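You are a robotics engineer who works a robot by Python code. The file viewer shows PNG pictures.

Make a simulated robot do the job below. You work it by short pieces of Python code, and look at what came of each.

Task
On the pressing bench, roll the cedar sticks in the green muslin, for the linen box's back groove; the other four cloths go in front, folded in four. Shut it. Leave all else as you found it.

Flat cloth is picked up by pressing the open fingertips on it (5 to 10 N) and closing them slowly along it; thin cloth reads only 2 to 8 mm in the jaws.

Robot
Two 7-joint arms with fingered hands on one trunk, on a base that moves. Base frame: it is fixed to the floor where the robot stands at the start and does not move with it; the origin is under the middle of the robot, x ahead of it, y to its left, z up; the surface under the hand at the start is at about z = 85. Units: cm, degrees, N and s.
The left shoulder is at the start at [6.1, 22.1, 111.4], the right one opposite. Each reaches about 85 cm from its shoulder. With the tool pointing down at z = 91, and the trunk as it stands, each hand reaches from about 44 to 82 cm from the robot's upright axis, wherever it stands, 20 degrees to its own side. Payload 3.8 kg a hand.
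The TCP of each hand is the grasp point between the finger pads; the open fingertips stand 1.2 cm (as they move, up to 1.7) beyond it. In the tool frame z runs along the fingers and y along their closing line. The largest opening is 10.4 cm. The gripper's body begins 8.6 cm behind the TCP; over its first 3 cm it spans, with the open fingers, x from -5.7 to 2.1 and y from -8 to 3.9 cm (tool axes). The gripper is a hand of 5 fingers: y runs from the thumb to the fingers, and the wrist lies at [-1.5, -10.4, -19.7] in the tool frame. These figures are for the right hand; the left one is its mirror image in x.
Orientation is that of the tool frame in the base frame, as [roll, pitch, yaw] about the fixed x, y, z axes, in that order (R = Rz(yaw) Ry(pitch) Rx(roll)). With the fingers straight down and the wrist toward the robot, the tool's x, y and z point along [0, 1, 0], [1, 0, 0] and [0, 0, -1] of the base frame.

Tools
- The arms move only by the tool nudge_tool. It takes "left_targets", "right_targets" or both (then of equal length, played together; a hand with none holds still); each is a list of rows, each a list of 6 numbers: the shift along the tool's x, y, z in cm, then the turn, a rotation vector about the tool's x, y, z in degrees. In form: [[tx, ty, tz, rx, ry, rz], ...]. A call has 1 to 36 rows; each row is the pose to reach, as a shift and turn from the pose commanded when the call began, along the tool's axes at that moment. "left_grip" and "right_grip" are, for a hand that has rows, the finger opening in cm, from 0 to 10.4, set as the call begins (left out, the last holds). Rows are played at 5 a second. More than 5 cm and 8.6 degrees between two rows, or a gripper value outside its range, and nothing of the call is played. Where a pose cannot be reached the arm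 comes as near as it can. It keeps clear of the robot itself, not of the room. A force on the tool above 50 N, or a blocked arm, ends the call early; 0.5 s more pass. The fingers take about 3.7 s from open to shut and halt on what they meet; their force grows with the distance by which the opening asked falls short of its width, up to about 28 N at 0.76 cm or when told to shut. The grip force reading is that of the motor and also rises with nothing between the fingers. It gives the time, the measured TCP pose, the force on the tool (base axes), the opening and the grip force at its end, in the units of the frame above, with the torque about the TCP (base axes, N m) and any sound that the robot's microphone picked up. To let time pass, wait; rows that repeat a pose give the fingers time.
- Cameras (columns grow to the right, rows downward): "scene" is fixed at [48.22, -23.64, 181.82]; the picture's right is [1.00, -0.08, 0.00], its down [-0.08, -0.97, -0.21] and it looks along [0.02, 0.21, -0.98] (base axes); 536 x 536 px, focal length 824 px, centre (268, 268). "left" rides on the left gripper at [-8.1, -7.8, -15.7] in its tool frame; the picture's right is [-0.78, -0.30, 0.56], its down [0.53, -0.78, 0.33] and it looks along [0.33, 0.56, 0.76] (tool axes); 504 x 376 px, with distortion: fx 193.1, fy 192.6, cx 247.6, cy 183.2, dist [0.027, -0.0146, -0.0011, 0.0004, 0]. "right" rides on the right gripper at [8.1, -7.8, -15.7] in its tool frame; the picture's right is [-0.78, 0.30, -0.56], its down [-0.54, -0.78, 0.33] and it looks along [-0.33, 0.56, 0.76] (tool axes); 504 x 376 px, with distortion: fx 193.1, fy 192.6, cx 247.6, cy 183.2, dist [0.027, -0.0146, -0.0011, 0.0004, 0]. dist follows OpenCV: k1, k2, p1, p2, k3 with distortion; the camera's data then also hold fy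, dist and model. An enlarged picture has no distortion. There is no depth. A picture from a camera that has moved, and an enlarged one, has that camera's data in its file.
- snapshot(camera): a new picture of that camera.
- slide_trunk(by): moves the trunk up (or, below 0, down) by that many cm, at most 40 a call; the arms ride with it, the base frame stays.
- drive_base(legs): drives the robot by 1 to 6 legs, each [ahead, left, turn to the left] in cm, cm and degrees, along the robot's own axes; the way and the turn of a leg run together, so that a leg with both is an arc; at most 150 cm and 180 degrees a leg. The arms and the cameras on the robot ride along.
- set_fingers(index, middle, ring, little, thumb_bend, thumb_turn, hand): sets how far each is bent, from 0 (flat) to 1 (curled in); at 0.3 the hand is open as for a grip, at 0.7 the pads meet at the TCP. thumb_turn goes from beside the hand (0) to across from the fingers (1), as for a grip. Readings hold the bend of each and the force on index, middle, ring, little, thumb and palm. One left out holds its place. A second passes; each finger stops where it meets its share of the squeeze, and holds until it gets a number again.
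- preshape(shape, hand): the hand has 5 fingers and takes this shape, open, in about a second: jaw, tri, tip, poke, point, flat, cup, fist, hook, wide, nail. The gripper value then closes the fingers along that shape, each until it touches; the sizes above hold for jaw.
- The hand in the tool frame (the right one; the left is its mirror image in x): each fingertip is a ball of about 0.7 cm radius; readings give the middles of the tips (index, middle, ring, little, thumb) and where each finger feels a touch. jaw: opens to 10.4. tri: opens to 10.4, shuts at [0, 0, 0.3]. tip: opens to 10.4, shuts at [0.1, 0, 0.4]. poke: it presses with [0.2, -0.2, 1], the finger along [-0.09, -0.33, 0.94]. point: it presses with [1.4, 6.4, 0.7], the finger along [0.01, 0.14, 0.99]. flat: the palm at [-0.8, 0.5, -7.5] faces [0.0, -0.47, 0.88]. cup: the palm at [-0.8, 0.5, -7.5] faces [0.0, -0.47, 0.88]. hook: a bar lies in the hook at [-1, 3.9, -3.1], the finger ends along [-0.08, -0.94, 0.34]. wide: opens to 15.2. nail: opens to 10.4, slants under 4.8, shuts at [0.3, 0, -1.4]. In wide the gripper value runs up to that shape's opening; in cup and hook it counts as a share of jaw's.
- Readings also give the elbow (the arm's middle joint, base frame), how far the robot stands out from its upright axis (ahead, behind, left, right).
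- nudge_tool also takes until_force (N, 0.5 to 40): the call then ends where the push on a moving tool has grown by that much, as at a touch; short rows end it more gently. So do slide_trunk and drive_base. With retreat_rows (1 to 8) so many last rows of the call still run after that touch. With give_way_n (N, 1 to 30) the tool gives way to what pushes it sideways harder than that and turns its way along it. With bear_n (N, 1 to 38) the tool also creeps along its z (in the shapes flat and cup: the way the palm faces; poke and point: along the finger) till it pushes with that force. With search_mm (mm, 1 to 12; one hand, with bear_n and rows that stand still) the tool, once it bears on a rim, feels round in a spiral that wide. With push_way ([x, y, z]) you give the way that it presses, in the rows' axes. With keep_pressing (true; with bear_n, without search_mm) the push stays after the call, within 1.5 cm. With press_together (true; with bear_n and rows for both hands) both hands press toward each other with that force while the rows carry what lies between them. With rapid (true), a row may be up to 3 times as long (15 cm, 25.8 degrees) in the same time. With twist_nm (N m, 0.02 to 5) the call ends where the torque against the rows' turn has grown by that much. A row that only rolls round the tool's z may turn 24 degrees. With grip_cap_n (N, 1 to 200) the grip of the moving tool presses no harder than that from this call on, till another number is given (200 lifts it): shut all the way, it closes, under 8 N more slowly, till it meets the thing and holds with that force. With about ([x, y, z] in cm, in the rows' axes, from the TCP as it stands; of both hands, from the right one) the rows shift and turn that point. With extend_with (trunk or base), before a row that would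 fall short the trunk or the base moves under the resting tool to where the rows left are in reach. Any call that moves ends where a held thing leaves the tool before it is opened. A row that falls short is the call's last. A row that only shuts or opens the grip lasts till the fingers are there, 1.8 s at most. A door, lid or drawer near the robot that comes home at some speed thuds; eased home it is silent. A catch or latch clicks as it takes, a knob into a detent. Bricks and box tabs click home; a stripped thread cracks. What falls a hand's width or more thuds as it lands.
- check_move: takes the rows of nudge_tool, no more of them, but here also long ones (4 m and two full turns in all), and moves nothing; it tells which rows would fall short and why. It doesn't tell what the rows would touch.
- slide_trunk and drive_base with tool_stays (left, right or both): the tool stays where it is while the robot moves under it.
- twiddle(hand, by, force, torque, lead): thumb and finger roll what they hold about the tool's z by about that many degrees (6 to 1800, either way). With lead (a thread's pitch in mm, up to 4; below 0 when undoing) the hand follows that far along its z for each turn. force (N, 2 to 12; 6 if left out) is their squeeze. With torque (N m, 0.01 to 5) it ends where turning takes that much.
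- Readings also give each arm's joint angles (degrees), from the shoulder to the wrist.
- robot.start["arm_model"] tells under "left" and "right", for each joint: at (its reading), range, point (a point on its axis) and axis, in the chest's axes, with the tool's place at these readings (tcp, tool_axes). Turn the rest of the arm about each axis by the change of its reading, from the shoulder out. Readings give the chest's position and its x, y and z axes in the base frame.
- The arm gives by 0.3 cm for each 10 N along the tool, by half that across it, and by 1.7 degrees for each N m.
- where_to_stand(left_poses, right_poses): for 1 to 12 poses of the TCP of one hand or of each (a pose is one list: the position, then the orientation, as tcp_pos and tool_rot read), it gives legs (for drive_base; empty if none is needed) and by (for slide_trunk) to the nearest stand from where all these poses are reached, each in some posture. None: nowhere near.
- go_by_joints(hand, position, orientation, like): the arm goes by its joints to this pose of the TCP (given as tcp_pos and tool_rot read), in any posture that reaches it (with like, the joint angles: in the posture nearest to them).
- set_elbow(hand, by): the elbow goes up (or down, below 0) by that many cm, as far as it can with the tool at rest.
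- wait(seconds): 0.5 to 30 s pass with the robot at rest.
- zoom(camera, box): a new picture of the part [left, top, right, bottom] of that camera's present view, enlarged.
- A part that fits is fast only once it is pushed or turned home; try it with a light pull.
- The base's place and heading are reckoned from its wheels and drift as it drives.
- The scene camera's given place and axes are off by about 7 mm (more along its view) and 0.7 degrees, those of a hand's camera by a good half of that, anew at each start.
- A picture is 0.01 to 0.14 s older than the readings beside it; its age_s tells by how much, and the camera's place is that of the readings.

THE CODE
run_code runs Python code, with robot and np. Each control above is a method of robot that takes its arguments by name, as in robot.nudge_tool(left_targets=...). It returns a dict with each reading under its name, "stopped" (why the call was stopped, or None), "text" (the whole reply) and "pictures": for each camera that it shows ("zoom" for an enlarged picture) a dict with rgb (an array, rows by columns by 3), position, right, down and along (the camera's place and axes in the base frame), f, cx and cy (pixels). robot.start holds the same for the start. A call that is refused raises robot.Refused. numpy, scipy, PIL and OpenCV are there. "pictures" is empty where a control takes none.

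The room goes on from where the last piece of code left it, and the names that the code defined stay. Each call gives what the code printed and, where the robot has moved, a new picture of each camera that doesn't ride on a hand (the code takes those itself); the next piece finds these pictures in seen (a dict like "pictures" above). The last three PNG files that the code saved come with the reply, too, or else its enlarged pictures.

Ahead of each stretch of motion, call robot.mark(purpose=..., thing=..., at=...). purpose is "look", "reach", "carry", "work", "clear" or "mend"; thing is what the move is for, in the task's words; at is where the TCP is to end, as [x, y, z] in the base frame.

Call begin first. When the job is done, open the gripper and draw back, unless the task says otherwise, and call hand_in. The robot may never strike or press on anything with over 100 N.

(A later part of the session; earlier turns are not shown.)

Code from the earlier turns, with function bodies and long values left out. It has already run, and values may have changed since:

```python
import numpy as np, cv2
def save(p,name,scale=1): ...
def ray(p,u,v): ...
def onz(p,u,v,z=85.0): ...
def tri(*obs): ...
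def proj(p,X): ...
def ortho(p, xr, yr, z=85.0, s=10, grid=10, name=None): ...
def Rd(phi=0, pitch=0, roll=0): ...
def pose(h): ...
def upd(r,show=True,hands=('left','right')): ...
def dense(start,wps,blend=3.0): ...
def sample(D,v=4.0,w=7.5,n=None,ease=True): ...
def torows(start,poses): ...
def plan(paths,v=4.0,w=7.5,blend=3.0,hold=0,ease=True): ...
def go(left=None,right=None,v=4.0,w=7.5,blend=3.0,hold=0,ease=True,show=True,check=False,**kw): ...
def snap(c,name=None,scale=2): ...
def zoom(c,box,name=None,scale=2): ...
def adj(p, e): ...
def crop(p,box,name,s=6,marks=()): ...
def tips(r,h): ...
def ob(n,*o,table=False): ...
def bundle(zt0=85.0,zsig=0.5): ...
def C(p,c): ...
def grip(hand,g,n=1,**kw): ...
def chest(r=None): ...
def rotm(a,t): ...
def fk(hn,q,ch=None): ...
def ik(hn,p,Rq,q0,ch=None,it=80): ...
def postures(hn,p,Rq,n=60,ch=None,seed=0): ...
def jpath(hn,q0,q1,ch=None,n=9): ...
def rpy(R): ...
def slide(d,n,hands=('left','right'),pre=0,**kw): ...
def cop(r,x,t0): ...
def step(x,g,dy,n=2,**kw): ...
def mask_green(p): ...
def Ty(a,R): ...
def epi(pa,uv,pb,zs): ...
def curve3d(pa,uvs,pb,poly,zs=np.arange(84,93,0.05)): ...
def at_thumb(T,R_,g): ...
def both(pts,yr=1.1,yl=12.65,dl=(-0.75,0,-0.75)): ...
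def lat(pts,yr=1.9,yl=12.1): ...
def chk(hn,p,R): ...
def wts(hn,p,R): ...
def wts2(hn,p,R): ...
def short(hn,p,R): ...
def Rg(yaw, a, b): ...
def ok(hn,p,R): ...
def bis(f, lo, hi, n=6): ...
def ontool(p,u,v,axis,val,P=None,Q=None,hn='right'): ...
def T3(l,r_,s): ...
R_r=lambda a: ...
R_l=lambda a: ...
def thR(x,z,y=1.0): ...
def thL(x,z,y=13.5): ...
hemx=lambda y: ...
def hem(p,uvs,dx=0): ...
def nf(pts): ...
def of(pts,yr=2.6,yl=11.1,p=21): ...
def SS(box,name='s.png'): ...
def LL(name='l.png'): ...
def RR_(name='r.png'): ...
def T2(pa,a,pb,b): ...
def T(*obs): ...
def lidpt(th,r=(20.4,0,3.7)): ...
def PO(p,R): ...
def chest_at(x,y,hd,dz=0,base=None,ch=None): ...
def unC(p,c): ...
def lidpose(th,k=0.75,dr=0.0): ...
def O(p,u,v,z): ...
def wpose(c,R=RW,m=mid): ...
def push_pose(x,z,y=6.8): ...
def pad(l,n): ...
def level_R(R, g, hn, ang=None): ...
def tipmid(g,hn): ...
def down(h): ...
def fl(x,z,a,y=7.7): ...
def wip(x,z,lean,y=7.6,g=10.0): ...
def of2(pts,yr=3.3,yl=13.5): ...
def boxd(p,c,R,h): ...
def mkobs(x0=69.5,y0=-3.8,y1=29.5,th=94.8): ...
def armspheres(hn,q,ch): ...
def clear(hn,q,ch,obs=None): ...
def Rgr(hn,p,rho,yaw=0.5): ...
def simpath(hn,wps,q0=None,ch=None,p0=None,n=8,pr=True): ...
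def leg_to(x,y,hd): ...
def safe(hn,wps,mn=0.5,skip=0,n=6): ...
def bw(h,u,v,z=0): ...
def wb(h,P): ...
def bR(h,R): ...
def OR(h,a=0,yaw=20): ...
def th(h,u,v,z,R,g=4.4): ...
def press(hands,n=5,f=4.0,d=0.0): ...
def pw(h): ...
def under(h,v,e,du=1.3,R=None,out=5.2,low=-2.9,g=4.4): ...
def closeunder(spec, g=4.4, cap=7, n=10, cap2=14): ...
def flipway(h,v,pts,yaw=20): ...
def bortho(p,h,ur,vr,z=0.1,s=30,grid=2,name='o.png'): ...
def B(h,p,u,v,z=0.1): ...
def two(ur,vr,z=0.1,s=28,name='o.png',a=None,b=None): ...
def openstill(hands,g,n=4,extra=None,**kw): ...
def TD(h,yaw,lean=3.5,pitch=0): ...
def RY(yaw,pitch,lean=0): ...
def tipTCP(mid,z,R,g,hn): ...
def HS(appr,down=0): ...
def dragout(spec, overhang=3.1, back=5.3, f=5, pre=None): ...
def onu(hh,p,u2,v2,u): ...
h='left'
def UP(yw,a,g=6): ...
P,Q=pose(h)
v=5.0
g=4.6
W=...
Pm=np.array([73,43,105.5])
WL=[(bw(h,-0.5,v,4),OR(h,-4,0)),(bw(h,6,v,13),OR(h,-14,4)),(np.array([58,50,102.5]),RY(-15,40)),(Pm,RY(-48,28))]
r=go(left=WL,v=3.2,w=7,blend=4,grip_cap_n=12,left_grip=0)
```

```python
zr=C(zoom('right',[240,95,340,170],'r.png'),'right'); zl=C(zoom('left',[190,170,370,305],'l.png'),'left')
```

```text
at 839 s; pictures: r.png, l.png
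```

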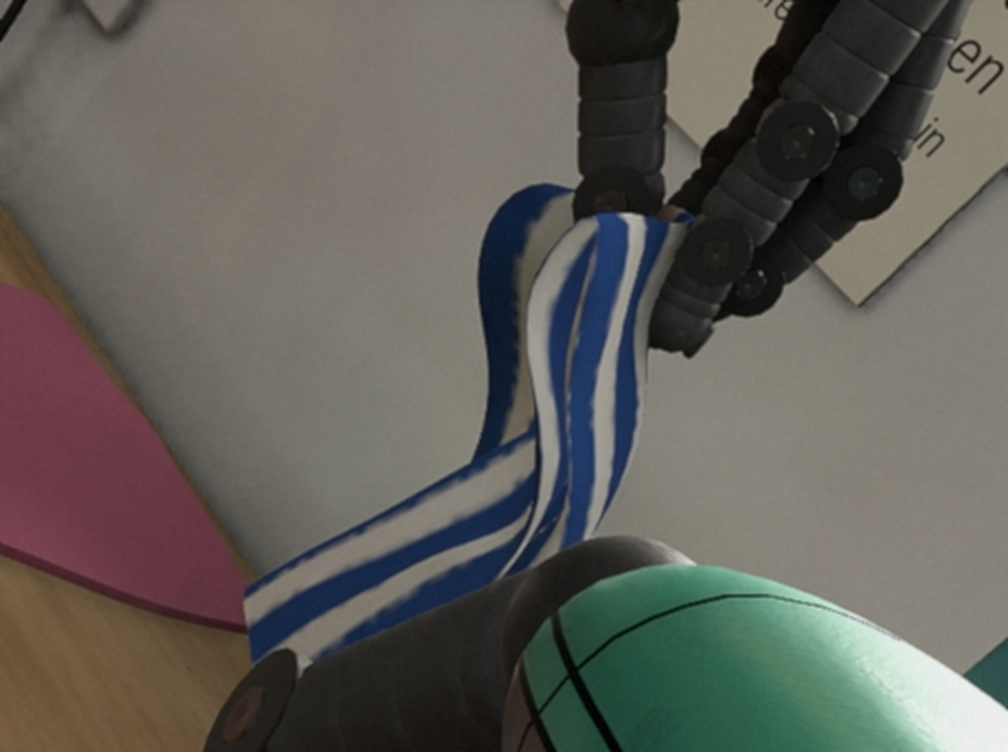

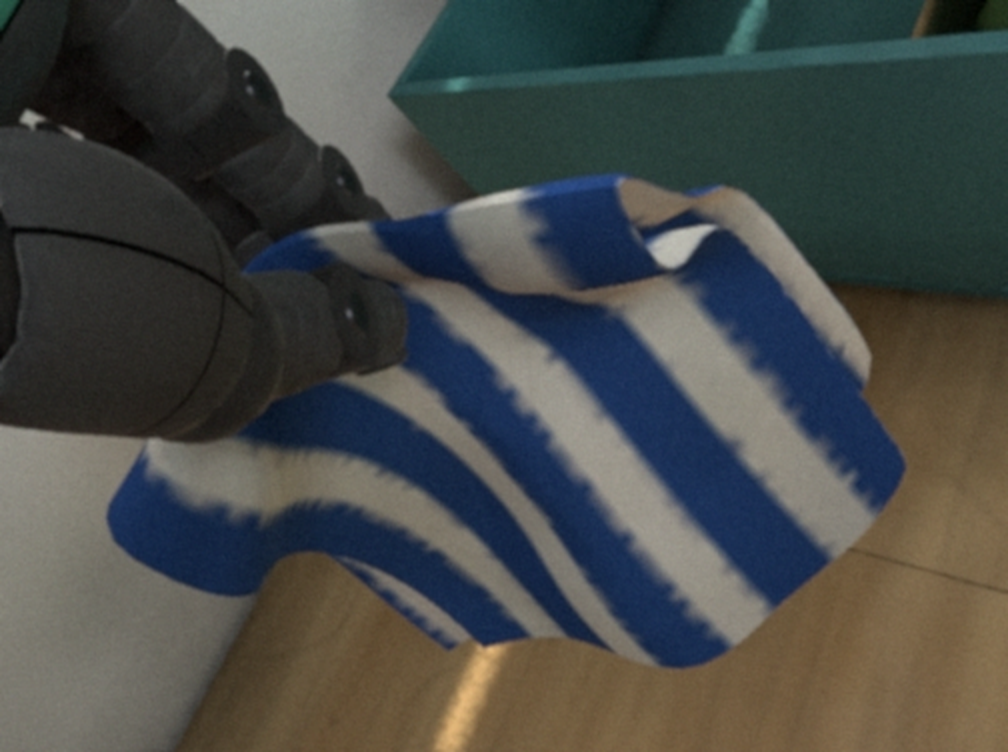

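```python
r=upd(robot.drive_base(legs=[leg_to(14,31,-43.5)],tool_stays='left'))
print(r['robot x, y, heading'],r['left_joint angles'],r['left_elbow'])
pl=LL(); pr=RR_()
W1=[(np.array([80,38,108.5]),RY(-72,25)),(np.array([83.7,22,108.5]),RY(-88,25))]
print(safe(h,W1,0.8)); simpath(h,W1)
```

```text
t 845.8 stopped: None
  left [ 73.11  44.1  105.46] [151.9  -0.2  43.3] F [-0.2 -0.3 -0.2] gap 0.0 gf 11.8 ff [0.1, 0.0, 0.0, 0.0, 0.1, 0.0]
  right [ 34.76 -17.77  97.96] [155.1   0.1 102.5] F [0.5 0.2 0.4] gap 4.26 gf 0.1 ff [0.0, 0.0, 0.1, 0.0, 0.1, 0.0]
[14.26, 30.96, -42.5] [99.5, 138.0, -93.2, 128.5, 113.4, -29.4, -29.2] [32.4, 73.89, 117.31]
worst (7.7, 'cam', 'lid') err 0.0
True
[ 80.   38.  108.5] [111. 109. -95.  98. 131. -54. -52.] 0.0 [ 47.  70. 117.] (15.3, 'flange', 'wall')
[ 83.7  22.  108.5] [ 108.   77. -100.   76.  145.  -55.  -64.] 0.0 [ 58.  59. 120.] (7.7, 'cam', 'lid')
at 846 s; pictures: scene, l.png, r.png
```

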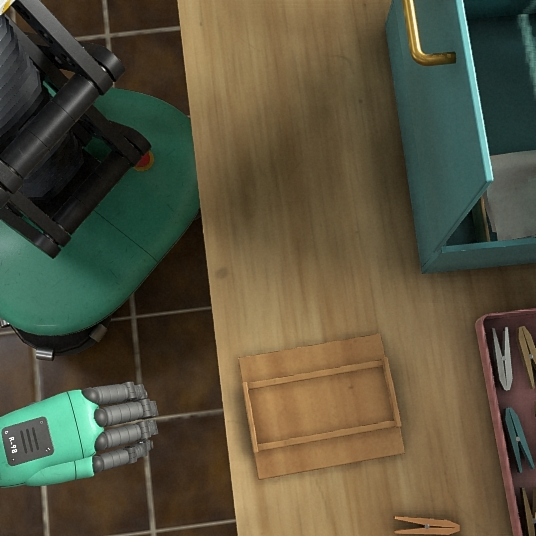

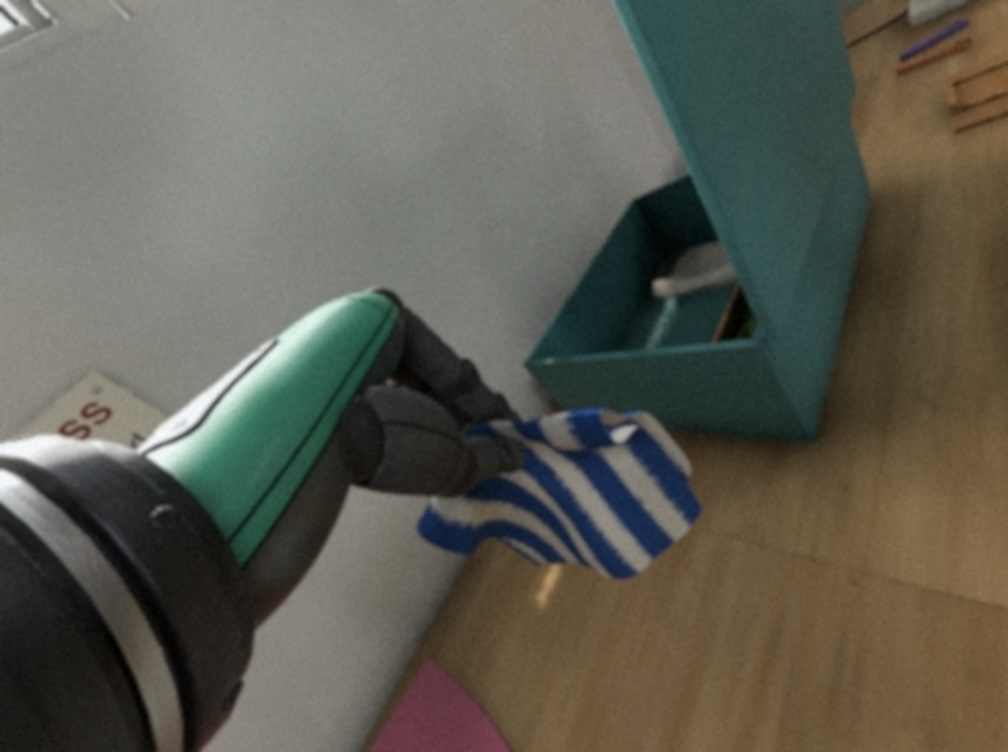

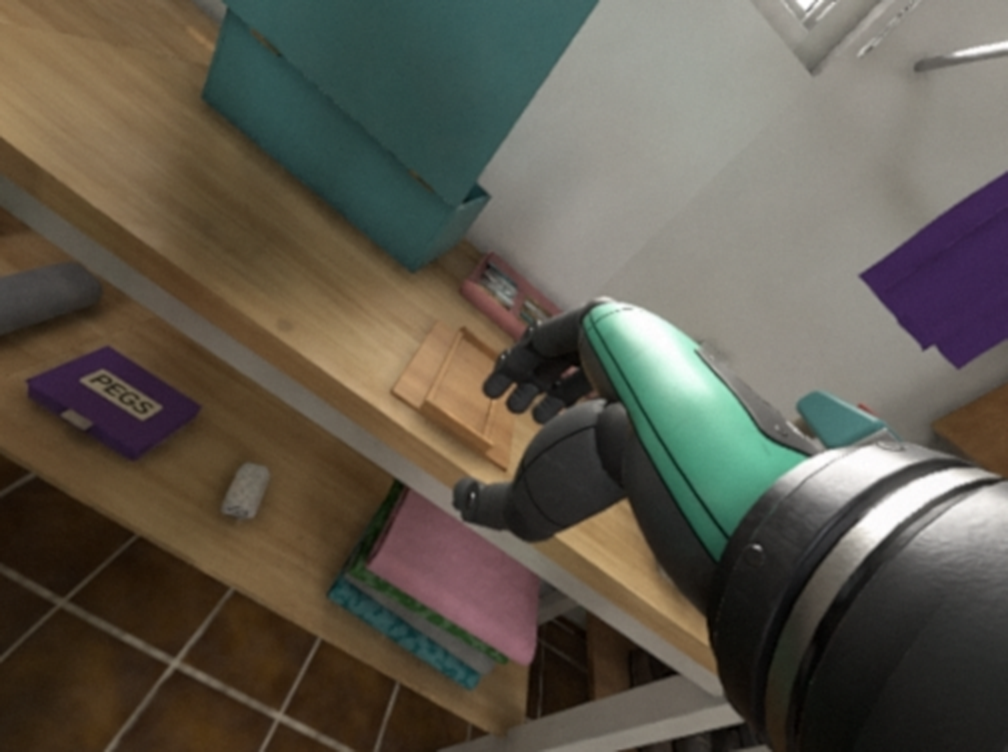

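```python
print(O(pl,816,440,84.8),O(pl,527,365,95.35),O(pl,758,344,95.35),O(pl,637,199,95.35))
W1=[(np.array([80,38,108.5]),RY(-72,25)),(np.array([83.7,22,108.5]),RY(-88,25))]
r=go(left=W1,check=True)
```

```text
[68.16 28.87 84.8 ] [91.8  29.96 95.35] [68.77 28.8  95.35] [92.66 -3.06 95.35]
9 rows: every row is in reach
left fingertips at the last pose, as now bent (base frame): [[83.1, 21.5, 108.3], [84.8, 21.6, 108.2], [86.5, 22.1, 108.5], [88.0, 22.5, 109.7], [83.7, 22.8, 107.6]]
at 846 s; pictures: scene
```

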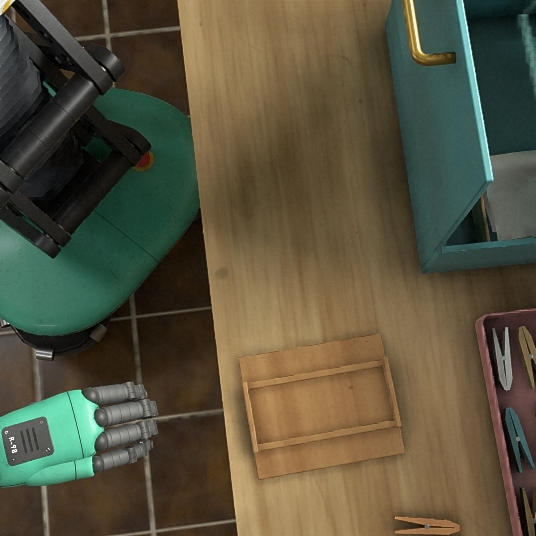

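```python
OBSB=mkobs(68.3,-3.6,29.1)
W1=[(np.array([80,38,108.7]),RY(-72,25)),(np.array([83.5,26,108.7]),RY(-86,25)),(np.array([83.5,17,106]),RY(-88,25))]
if safe(h,W1,1.0):
    r=go(left=W1,v=3.0,w=7,blend=4)
    pl=LL(); ps=SS([400,0,536,260])
    for y,p in [(22,10),(22,0),(22,-8),(23,0),(23,-8),(23,-15),(24,-8),(24,-15),(24.5,-20)]:
        W=[(np.array([83.5,12.5,97.5]),RY(-88,25)),(np.array([83.4,y-4.5,93]),RY(-88,min(25,p+15))),(np.array([83.3,y,88]),RY(-88,p))]
        print(y,p,end=' '); safe(h,W,0.5)
```

```text
worst (5.3, 'cam', 'lid') err 0.03
t 849.3 stopped: None
  left [ 83.52  16.97 105.99] [155.1   0.    2. ] F [ 0.1 -0.3 -0.1] gap 0.0 gf 12.0 ff [0.0, 0.0, 0.1, 0.0, 0.0, 0.0]
  >> left joints allow a turn about the tool's z of: [50.0, -30.0]
22 10 worst (-1.2, 'flange', 'lw') err 0.01
22 0 worst (-0.0, 'flange', 'lw') err 0.01
22 -8 worst (1.2, 'flange', 'lw') err 0.0
23 0 worst (-0.1, 'flange', 'lw') err 0.01
23 -8 worst (0.8, 'flange', 'lw') err 0.0
23 -15 worst (1.8, 'flange', 'lw') err 0.0
24 -8 worst (0.6, 'flange', 'lw') err 0.0
24 -15 worst (1.4, 'flange', 'lw') err 0.0
24.5 -20 worst (1.8, 'flange', 'lw') err 0.03
at 850 s; pictures: scene, l.png, s.png
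```

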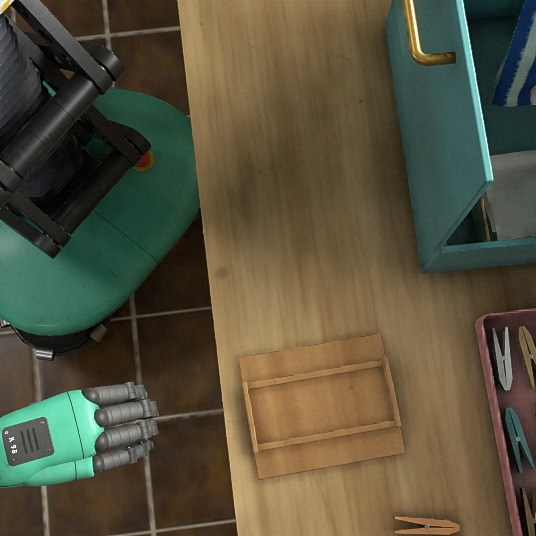

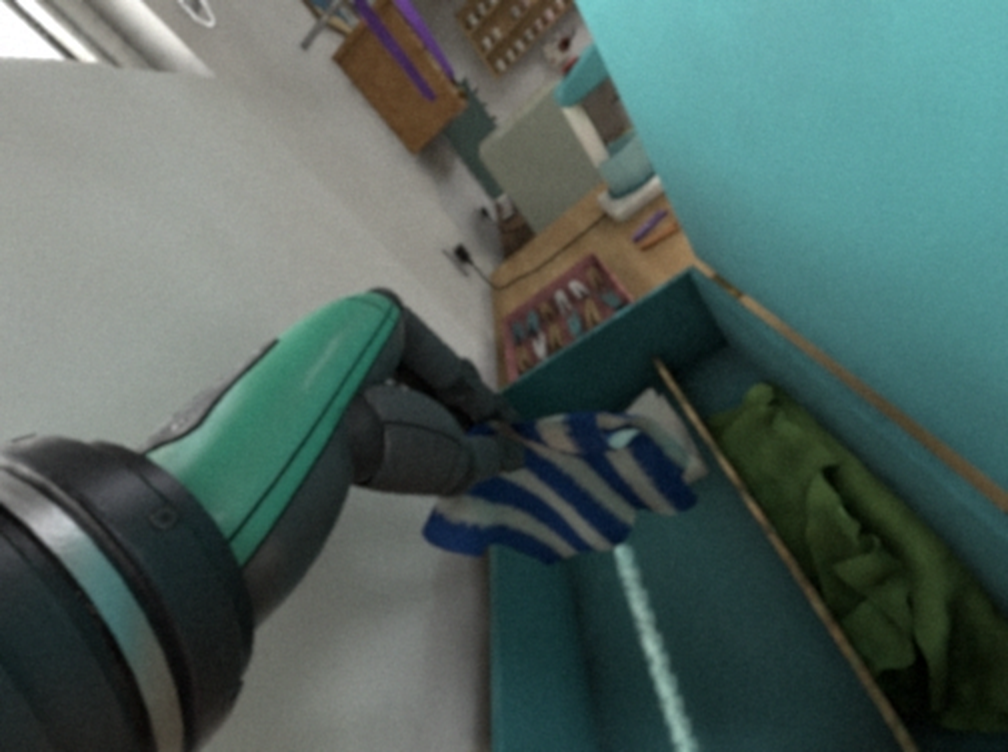

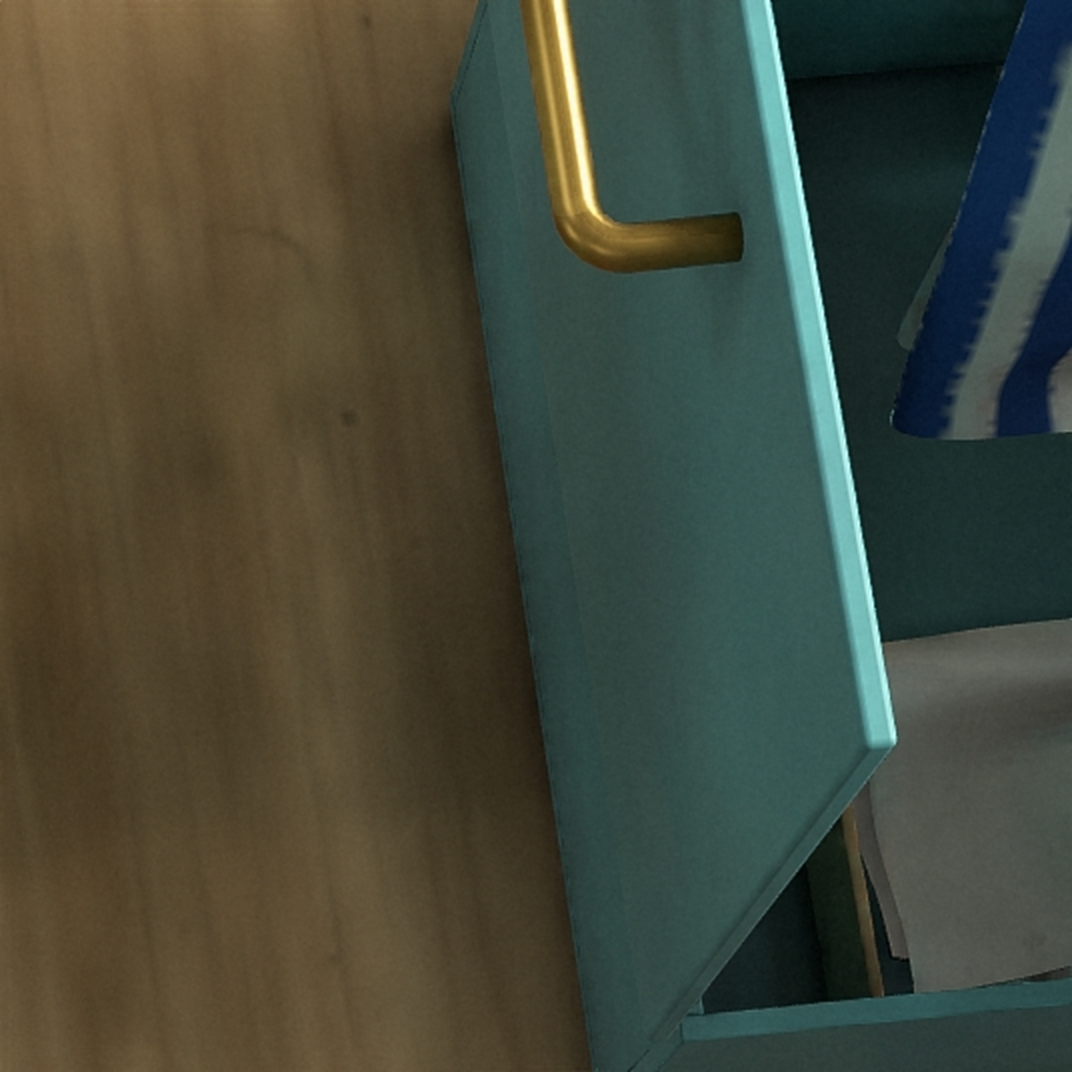

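```python
zl=C(zoom('left',[190,170,370,305],'l.png'),'left')
print(T((ps,897,425),(pl,692,503)), T((ps,902,345),(pl,692,503)))
print(O(ps,885,642,86.5),O(ps,1070,618,86.5),O(ps,790,80,85.4),O(ps,1000,64,85.4), O(ps,845,808,89.7),O(ps,880,995,89.7))
print(O(pl,660,362,89.7),O(pl,905,745,89.7),O(pl,492,745,95.35),O(pl,492,560,95.35),O(pl,705,478,86.3))
```

```text
(array([78.96, 14.77, 91.13]), [0.23, 0.23]) (array([78.64, 16.17, 93.45]), [0.23, 0.23])
[79.47  9.88 86.5 ] [85.08 10.22 86.5 ] [79.46 28.9  85.4 ] [86.1  28.97 85.4 ] [76.58  3.9  89.7 ] [76.81 -1.6  89.7 ]
[75.91 -0.61 89.7 ] [75.39 27.02 89.7 ] [92.41 25.65 95.35] [92.46 15.98 95.35] [77.68 10.37 86.3 ]
at 850 s; pictures: l.png
```

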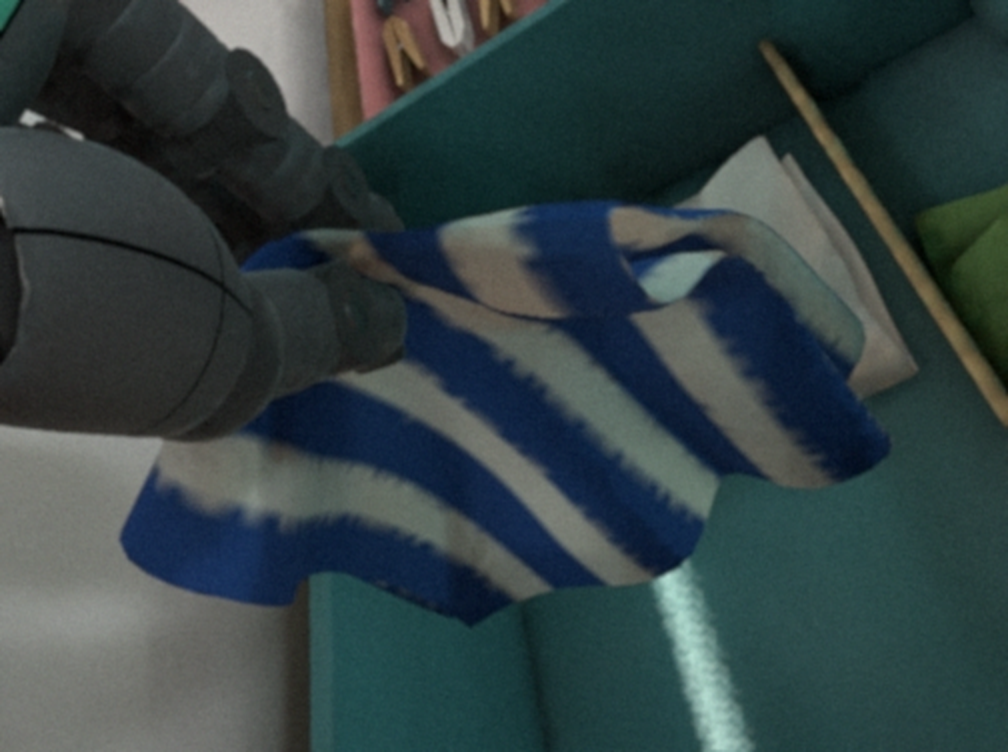

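```python
W2=[(np.array([83.7,11.8,100.5]),RY(-88,25)),(np.array([83.7,12.0,97.7]),RY(-88,25)),(np.array([83.7,15,96.0]),RY(-88,20)),(np.array([83.6,19,92.7]),RY(-88,9))]
W3=[(np.array([83.5,22,89.8]),RY(-88,-3)),(np.array([83.4,23.6,87.9]),RY(-88,-10))]
r=go(left=W2+W3,check=True); ok=safe(h,W2+W3,0.5); simpath(h,W2+W3)
if ok and 'short' not in r['text']:
    r=go(left=W2,v=1.8,w=5,blend=1.2)
    print(r['left_elbow'],r['left_joint angles'])
    zl=C(zoom('left',[170,130,410,310],'l.png'),'left'); ps=SS([440,0,536,180])
```

```text
9 rows: every row is in reach
left fingertips at the last pose, as now bent (base frame): [[82.8, 23.3, 87.5], [84.5, 23.5, 87.4], [86.2, 23.7, 87.9], [87.7, 23.3, 89.1], [83.4, 24.7, 87.6]]
worst (0.8, 'flange', 'lw') err 0.02
[ 83.7  11.8 100.5] [  96.   62. -100.   68.  151.  -42.  -70.] 0.01 [ 61.  52. 119.] (4.9, 'cam', 'lid')
[83.7 12.  97.7] [ 92.  62. -99.  67. 153. -41. -75.] 0.0 [ 61.  52. 118.] (4.7, 'cam', 'lid')
[83.7 15.  96. ] [  94.   64. -102.   69.  149.  -43.  -72.] 0.0 [ 60.  53. 118.] (4.7, 'cam', 'lid')
[83.6 19.  92.7] [  98.   65. -108.   69.  139.  -46.  -64.] 0.01 [ 60.  53. 119.] (3.9, 'flange', 'lw')
[83.5 22.  89.8] [ 101.   62. -115.   68.  130.  -50.  -57.] 0.01 [ 61.  52. 119.] (2.2, 'flange', 'lw')
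[83.4 23.6 87.9] [ 102.   60. -118.   66.  125.  -52.  -53.] 0.0 [ 61.  51. 119.] (0.8, 'flange', 'lw')
t 852.4 stopped: None
  left [83.63 19.07 92.64] [170.7   0.    2. ] F [ 0.2 -0.6  0.3] gap 0.0 gf 12.0 ff [0.0, 0.0, 0.1, 0.0, 0.1, 0.0]
  >> left joints allow a turn about the tool's z of: [40.0, -30.0]
[59.99, 53.7, 116.4] [86.3, 65.9, -91.1, 69.3, 129.6, -49.3, -60.6]
at 852 s; pictures: scene, l.png, s.png
```

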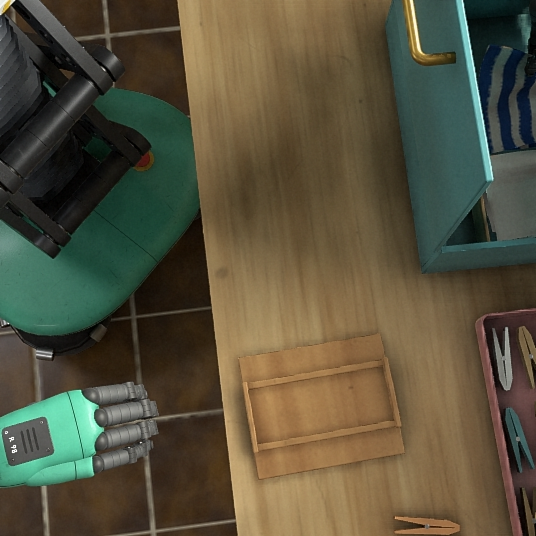

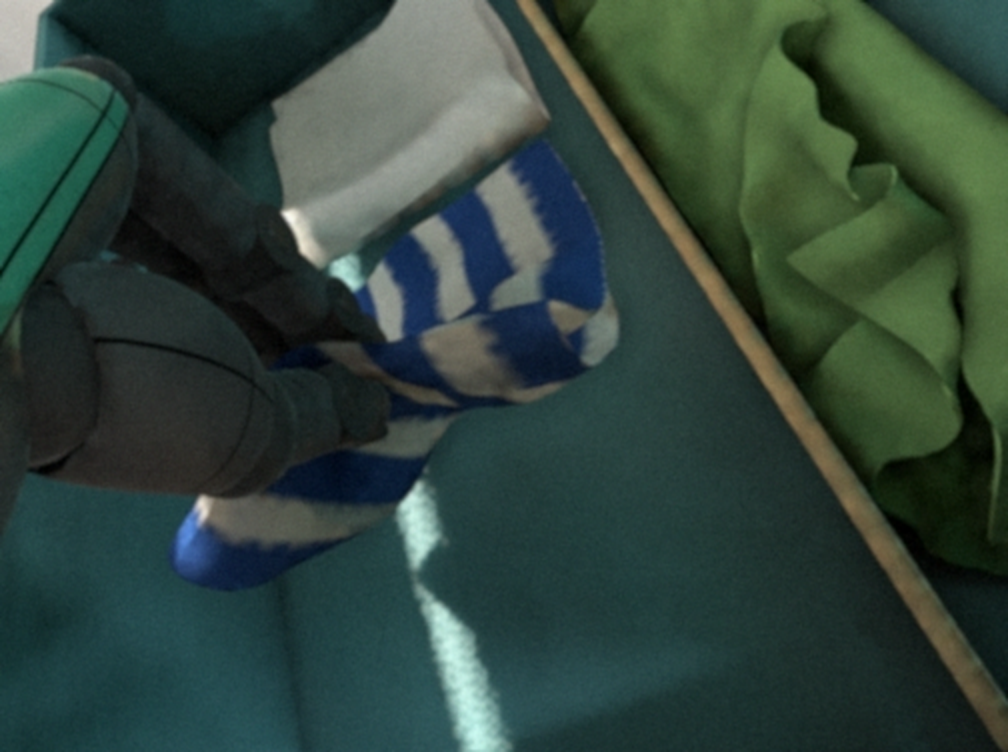

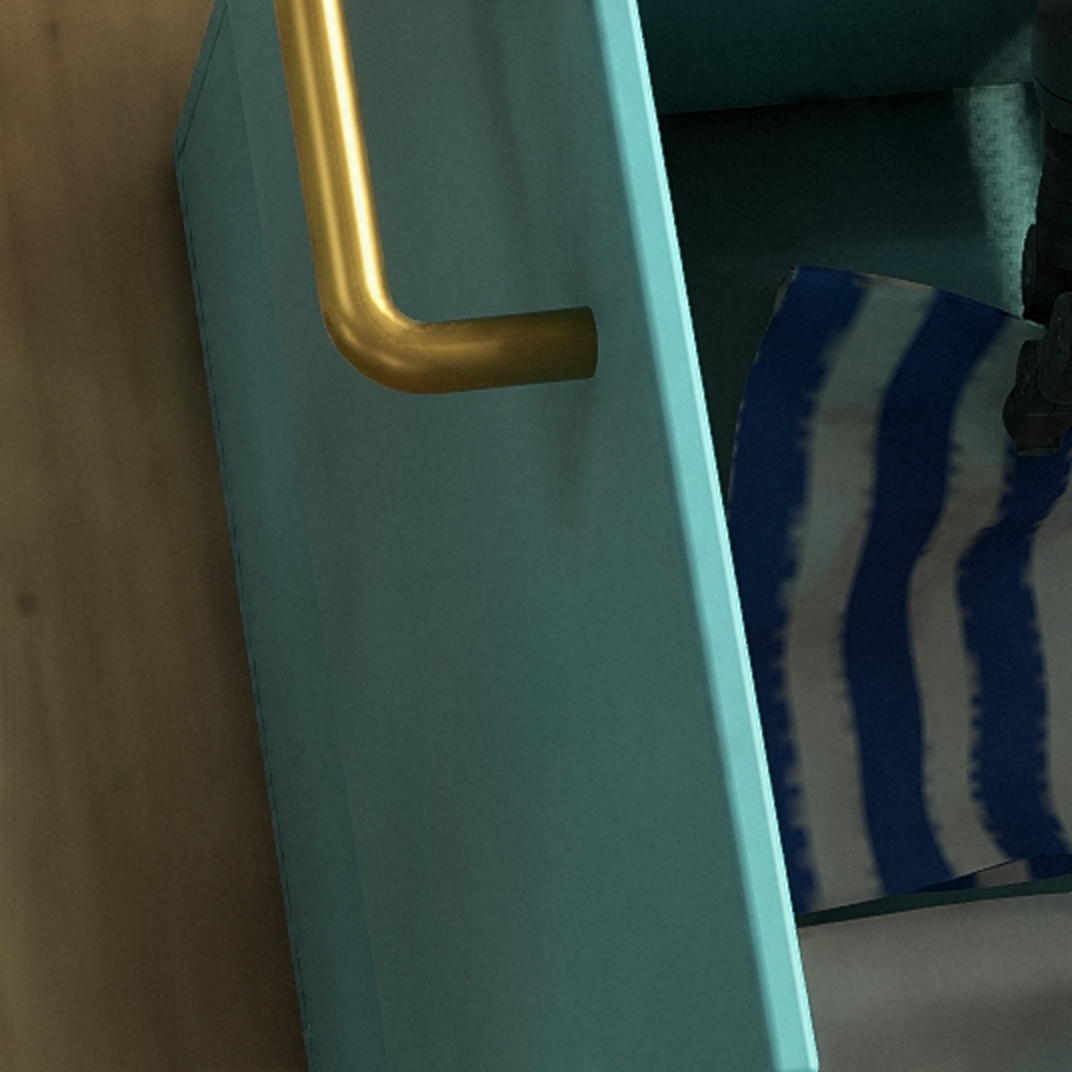

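```python
ok=safe(h,W3,0.5)
if ok:
    r=go(left=W3,v=1.5,w=5,blend=1.0)
    print(r['left_elbow'],r['left_joint angles'])
    P,Q=pose(h)
    W4=[(P+[0,-0.2,1.0],Q),(P+[0,-0.4,2.4],Q),(P+[0,-0.7,4.0],Q)]
    if safe(h,W4,0.3):
        robot.mark(purpose='clear',thing='folded striped cloth',at=list(map(float,W4[-1][0])))
        rows=torows((P,Q),[(P,Q),(P+[0,0.1,0.2],Q),(P+[0,0.1,0.9],Q),(P+[0,0,1.9],Q),(P+[0,-0.3,3.0],Q),(P+[0,-0.7,4.2],Q)])
        r=upd(robot.nudge_tool(left_targets=rows,left_grip=3.4),True,(h,))
    zl=C(zoom('left',[170,130,410,310],'l.png'),'left'); ps=SS([440,0,536,180])
```

```text
worst (0.8, 'flange', 'lw') err 0.02
t 854.0 stopped: None
  left [83.4  23.44 88.19] [-169.9   -0.2    2. ] F [ 0.1 -1.2  2.7] gap 0.0 gf 12.0 ff [0.0, 0.1, 0.1, 0.0, 0.0, 0.1]
  >> left joints allow a turn about the tool's z of: [40.0, -170.0]
[60.7, 51.61, 117.2] [92.2, 61.8, -101.5, 66.7, 115.0, -56.7, -49.6]
worst (1.3, 'flange', 'lw') err 0.0
t 856.4 stopped: None
  left [83.32 22.86 92.23] [-169.9   -0.2    2. ] F [ 0.1 -0.3  0.1] gap 3.47 gf 0.0 ff [0.0, 0.0, 0.0, 0.0, 0.0, 0.1]
  >> left joints allow a turn about the tool's z of: [40.0, -180.0]
at 856 s; pictures: scene, l.png, s.png
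```

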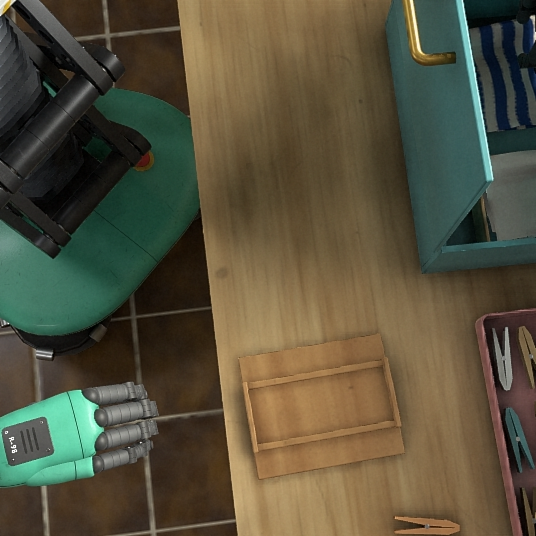

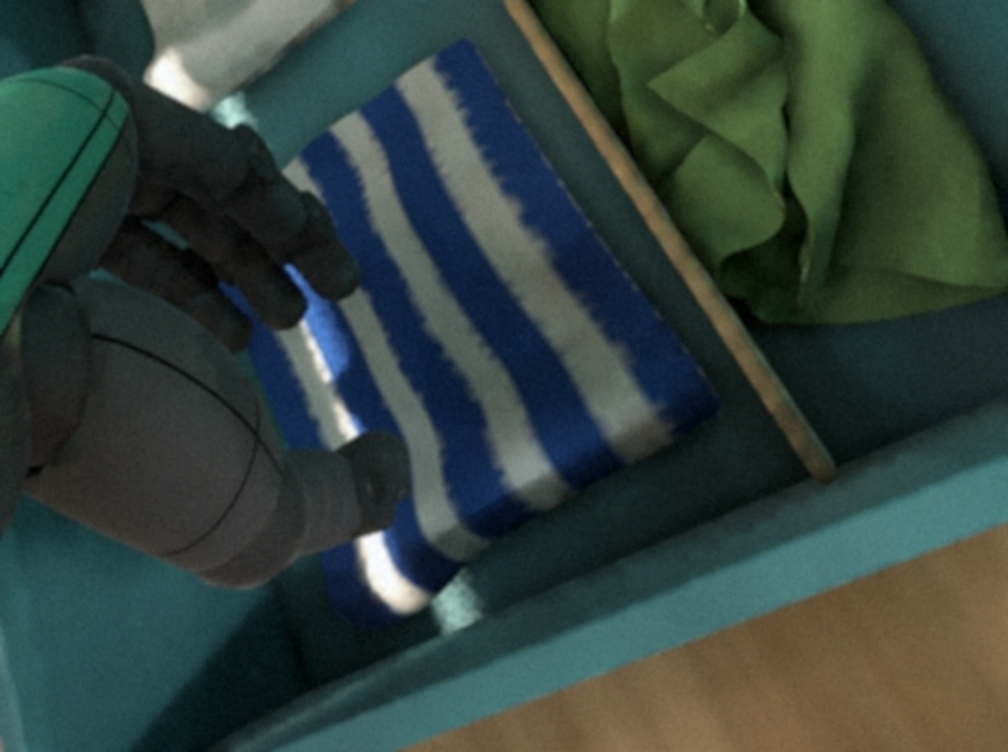

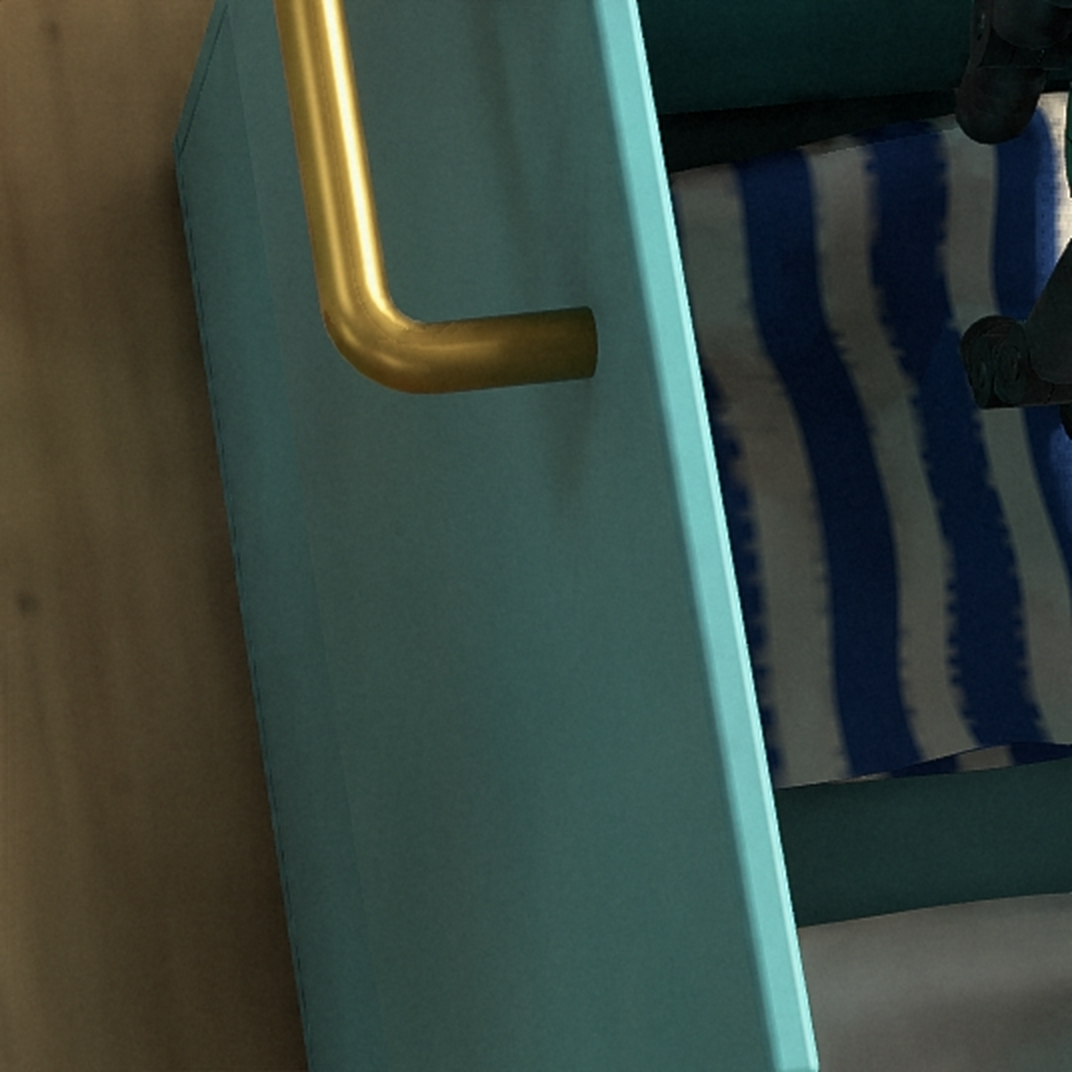

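```python
W5=[(np.array([83.3,21.5,99]),RY(-88,-2)),(np.array([82.5,24,107]),RY(-84,15)),(np.array([77,40,110]),RY(-55,25)),(np.array([70,52,110]),RY(-25,25))]
r=go(left=W5,check=True); ok=safe(h,W5,1.0); simpath(h,W5)
print(leg_to(2,56,2.2))
print(robot.start['arm_model']['left'])
```

```text
14 rows: every row is in reach
left fingertips at the last pose, as now bent (base frame): [[72.0, 50.4, 110.7], [72.8, 51.9, 110.8], [73.3, 53.4, 111.1], [73.6, 55.1, 112.2], [68.2, 52.9, 108.7]]
worst (4.7, 'cam', 'lid') err 1.44
[83.3 21.5 99. ] [100.  66. -96.  71. 117. -63. -47.] 0.01 [ 60.  54. 120.] (5.1, 'cam', 'lid')
[ 82.5  24.  107. ] [102.  80. -90.  82. 126. -58. -48.] 0.02 [ 57.  60. 120.] (5.9, 'cam', 'lid')
[ 77  40 110] [103. 122. -86. 117. 114. -42. -26.] 0.0 [ 41.  73. 117.] (15.4, 'cam', 'lid')
[ 70  52 110] [149. 147. -94. 137.  74. -79.   1.] 1.49 [ 35.  67. 100.] (11.1, 'elbow', 'bench')
[-20.645596982274476, 19.78550019185754, 44.7]
{'at': [108.85, 48.1, -69.63, 118.52, 73.28, -97.51, 65.7], 'range': [[-66.0, 170.0], [-23.0, 147.0], [-147.0, 147.0], [2.0, 144.0], [-164.0, 164.0], [-115.0, 115.0], [-172.0, 172.0]], 'point': [[3.97, 15.21, 0.02], [3.97, 22.12, 0.02], [9.51, 28.64, 1.91], [24.05, 42.0, 7.97], [28.35, 33.54, 13.35], [32.35, 13.35, 21.92], [36.37, 13.34, 18.17]], 'axis': [[0.0, -1.0, 0.0], [-0.3232, 0.0, 0.9463], [-0.632, -0.7443, -0.2159], [0.5482, -0.2326, -0.8034], [-0.1795, 0.9055, -0.3846], [-0.6246, -0.4069, -0.6666], [-0.73, 0.0011, 0.6834]], 'slides': [False, False, False, False, False, False, False], 'tcp': [46.02, 11.84, 4.28], 'tool_axes': [[0.0043, 1.0, 0.0029], [0.9851, -0.0047, 0.1718], [0.1718, 0.0021, -0.9851]]}
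at 856 s; pictures: scene
```

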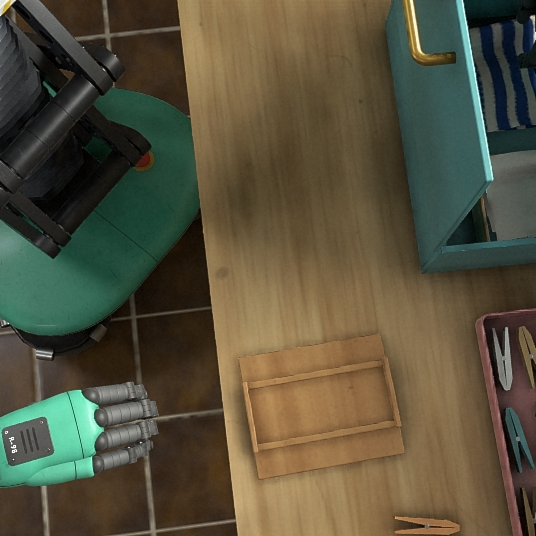

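```python
W5=[(np.array([83.3,21.5,99]),RY(-88,-2)),(np.array([82.5,24,107]),RY(-84,15)),(np.array([78,38,110]),RY(-58,25)),(np.array([72,45,110]),RY(-32,25))]
r=go(left=W5,check=True); ok=safe(h,W5,1.0)
if ok and 'short' not in r['text']:
    robot.mark(purpose='clear',thing='linen box',at=[72,45,110])
    r=go(left=W5,v=3.6,w=7.5,blend=4)
    robot.mark(purpose='reach',thing='gingham cloth',at=[50,88,88])
    r=upd(robot.drive_base(legs=[leg_to(1.8,52,2.2)],tool_stays='left'))
    print(r['robot x, y, heading'],r['left_joint angles'],r['left_elbow'])
    pl=LL(); pr=RR_()
```

```text
13 rows: every row is in reach
left fingertips at the last pose, as now bent (base frame): [[73.8, 43.2, 110.7], [74.7, 44.6, 110.8], [75.5, 46.1, 111.1], [76.0, 47.6, 112.2], [70.3, 46.1, 108.7]]
worst (4.7, 'cam', 'lid') err 0.03
t 859.5 stopped: None
  left [ 72.05  45.   110.09] [155.    0.1  57.9] F [ 0.7 -0.2  0. ] gap 3.47 gf 0.0 ff [0.0, 0.0, 0.0, 0.0, 0.0, 0.0]
  >> left joints allow a turn about the tool's z of: [150.0, -20.0]
t 866.4 stopped: None
  left [ 72.    45.55 110.01] [155.    0.   58.4] F [0.4 0.2 0.4] gap 3.47 gf 0.1 ff [0.1, 0.0, 0.1, 0.1, 0.1, 0.0]
  right [50.55 32.04 97.96] [155.1   0.1 147.5] F [0.2 0.6 0.3] gap 4.26 gf 0.0 ff [0.0, 0.0, 0.0, 0.0, 0.0, 0.1]
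[1.73, 52.0, 2.7] [94.2, 10.8, -78.5, 62.2, 60.7, -40.5, 25.6] [33.69, 78.28, 118.6]
at 866 s; pictures: scene, l.png, r.png
```

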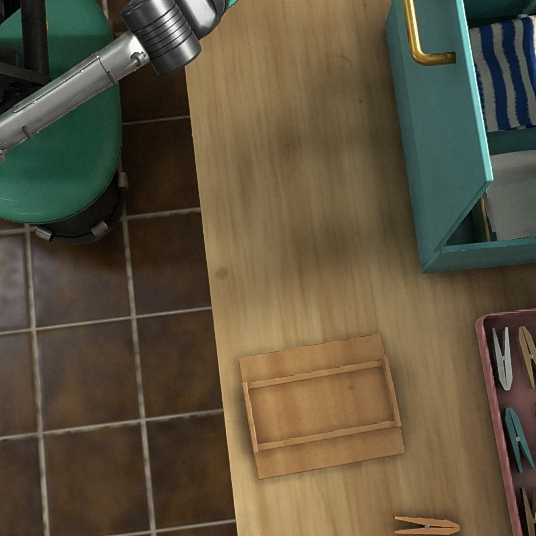

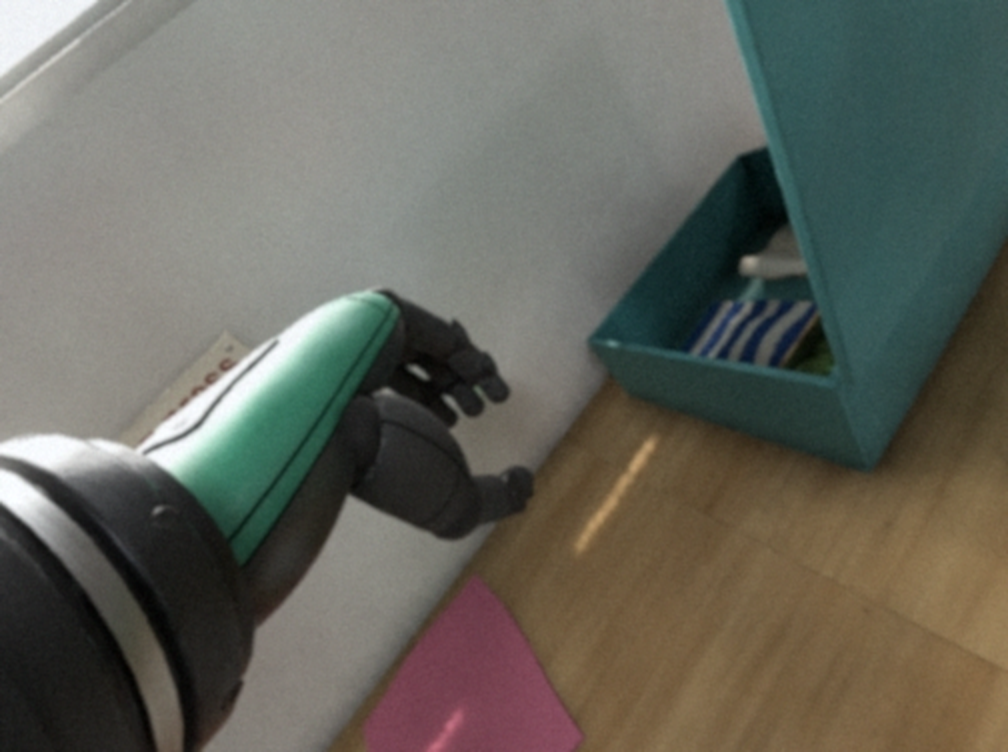

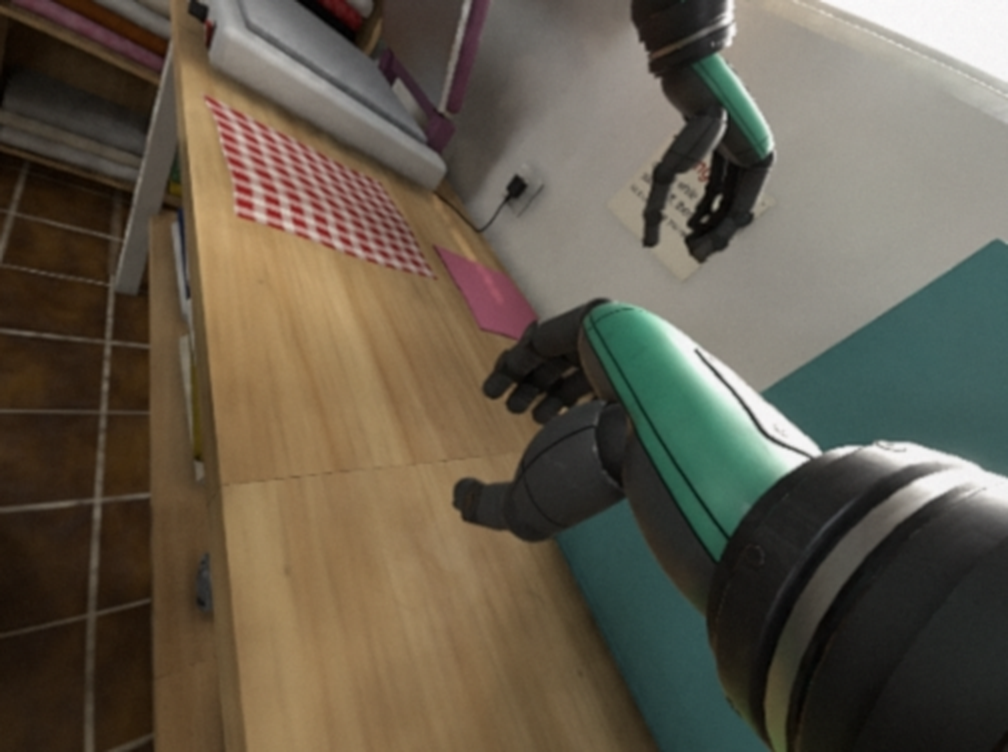

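```python
for n_,(a,b) in dict(gNR=(238,216),gFR=(436,277),gFL=(378,180),gNL=(205,97),pNL=(434,245),pNR=(479,329),pressNR=(212,66),pressFR=(434,191),e1=(222,483),e2=(178,80),e3=(243,750)).items():
    print(n_,O(pr,a,b,84.9),B('right',pr,a,b,0.0))
zr=C(zoom('right',[70,0,270,150],'r.png'),'right')
```

```text
gNR [44.85 65.71 84.9 ] [ 3.51 19.59  0.  ]
gFR [70.94 69.13 84.9 ] [29.72 22.    0.  ]
gFL [67.61 94.21 84.9 ] [27.35 47.2   0.  ]
gNL [42.29 90.08 84.9 ] [ 1.89 44.04  0.  ]
pNL [74.51 79.37 84.9 ] [33.68 32.1   0.  ]
pNR [75.17 59.31 84.9 ] [33.57 12.03  0.  ]
pressNR [ 43.15 102.23  84.9 ] [ 3.22 56.15  0.  ]
pressFR [ 84.7  105.73  84.9 ] [44.87 58.05  0.  ]
e1 [42.88 37.19 84.9 ] [ 0.45 -8.83  0.  ]
e2 [39.55 90.9  84.9 ] [-0.81 44.96  0.  ]
e3 [43.33 24.86 84.9 ] [  0.43 -21.17   0.  ]
at 866 s; pictures: r.png
```

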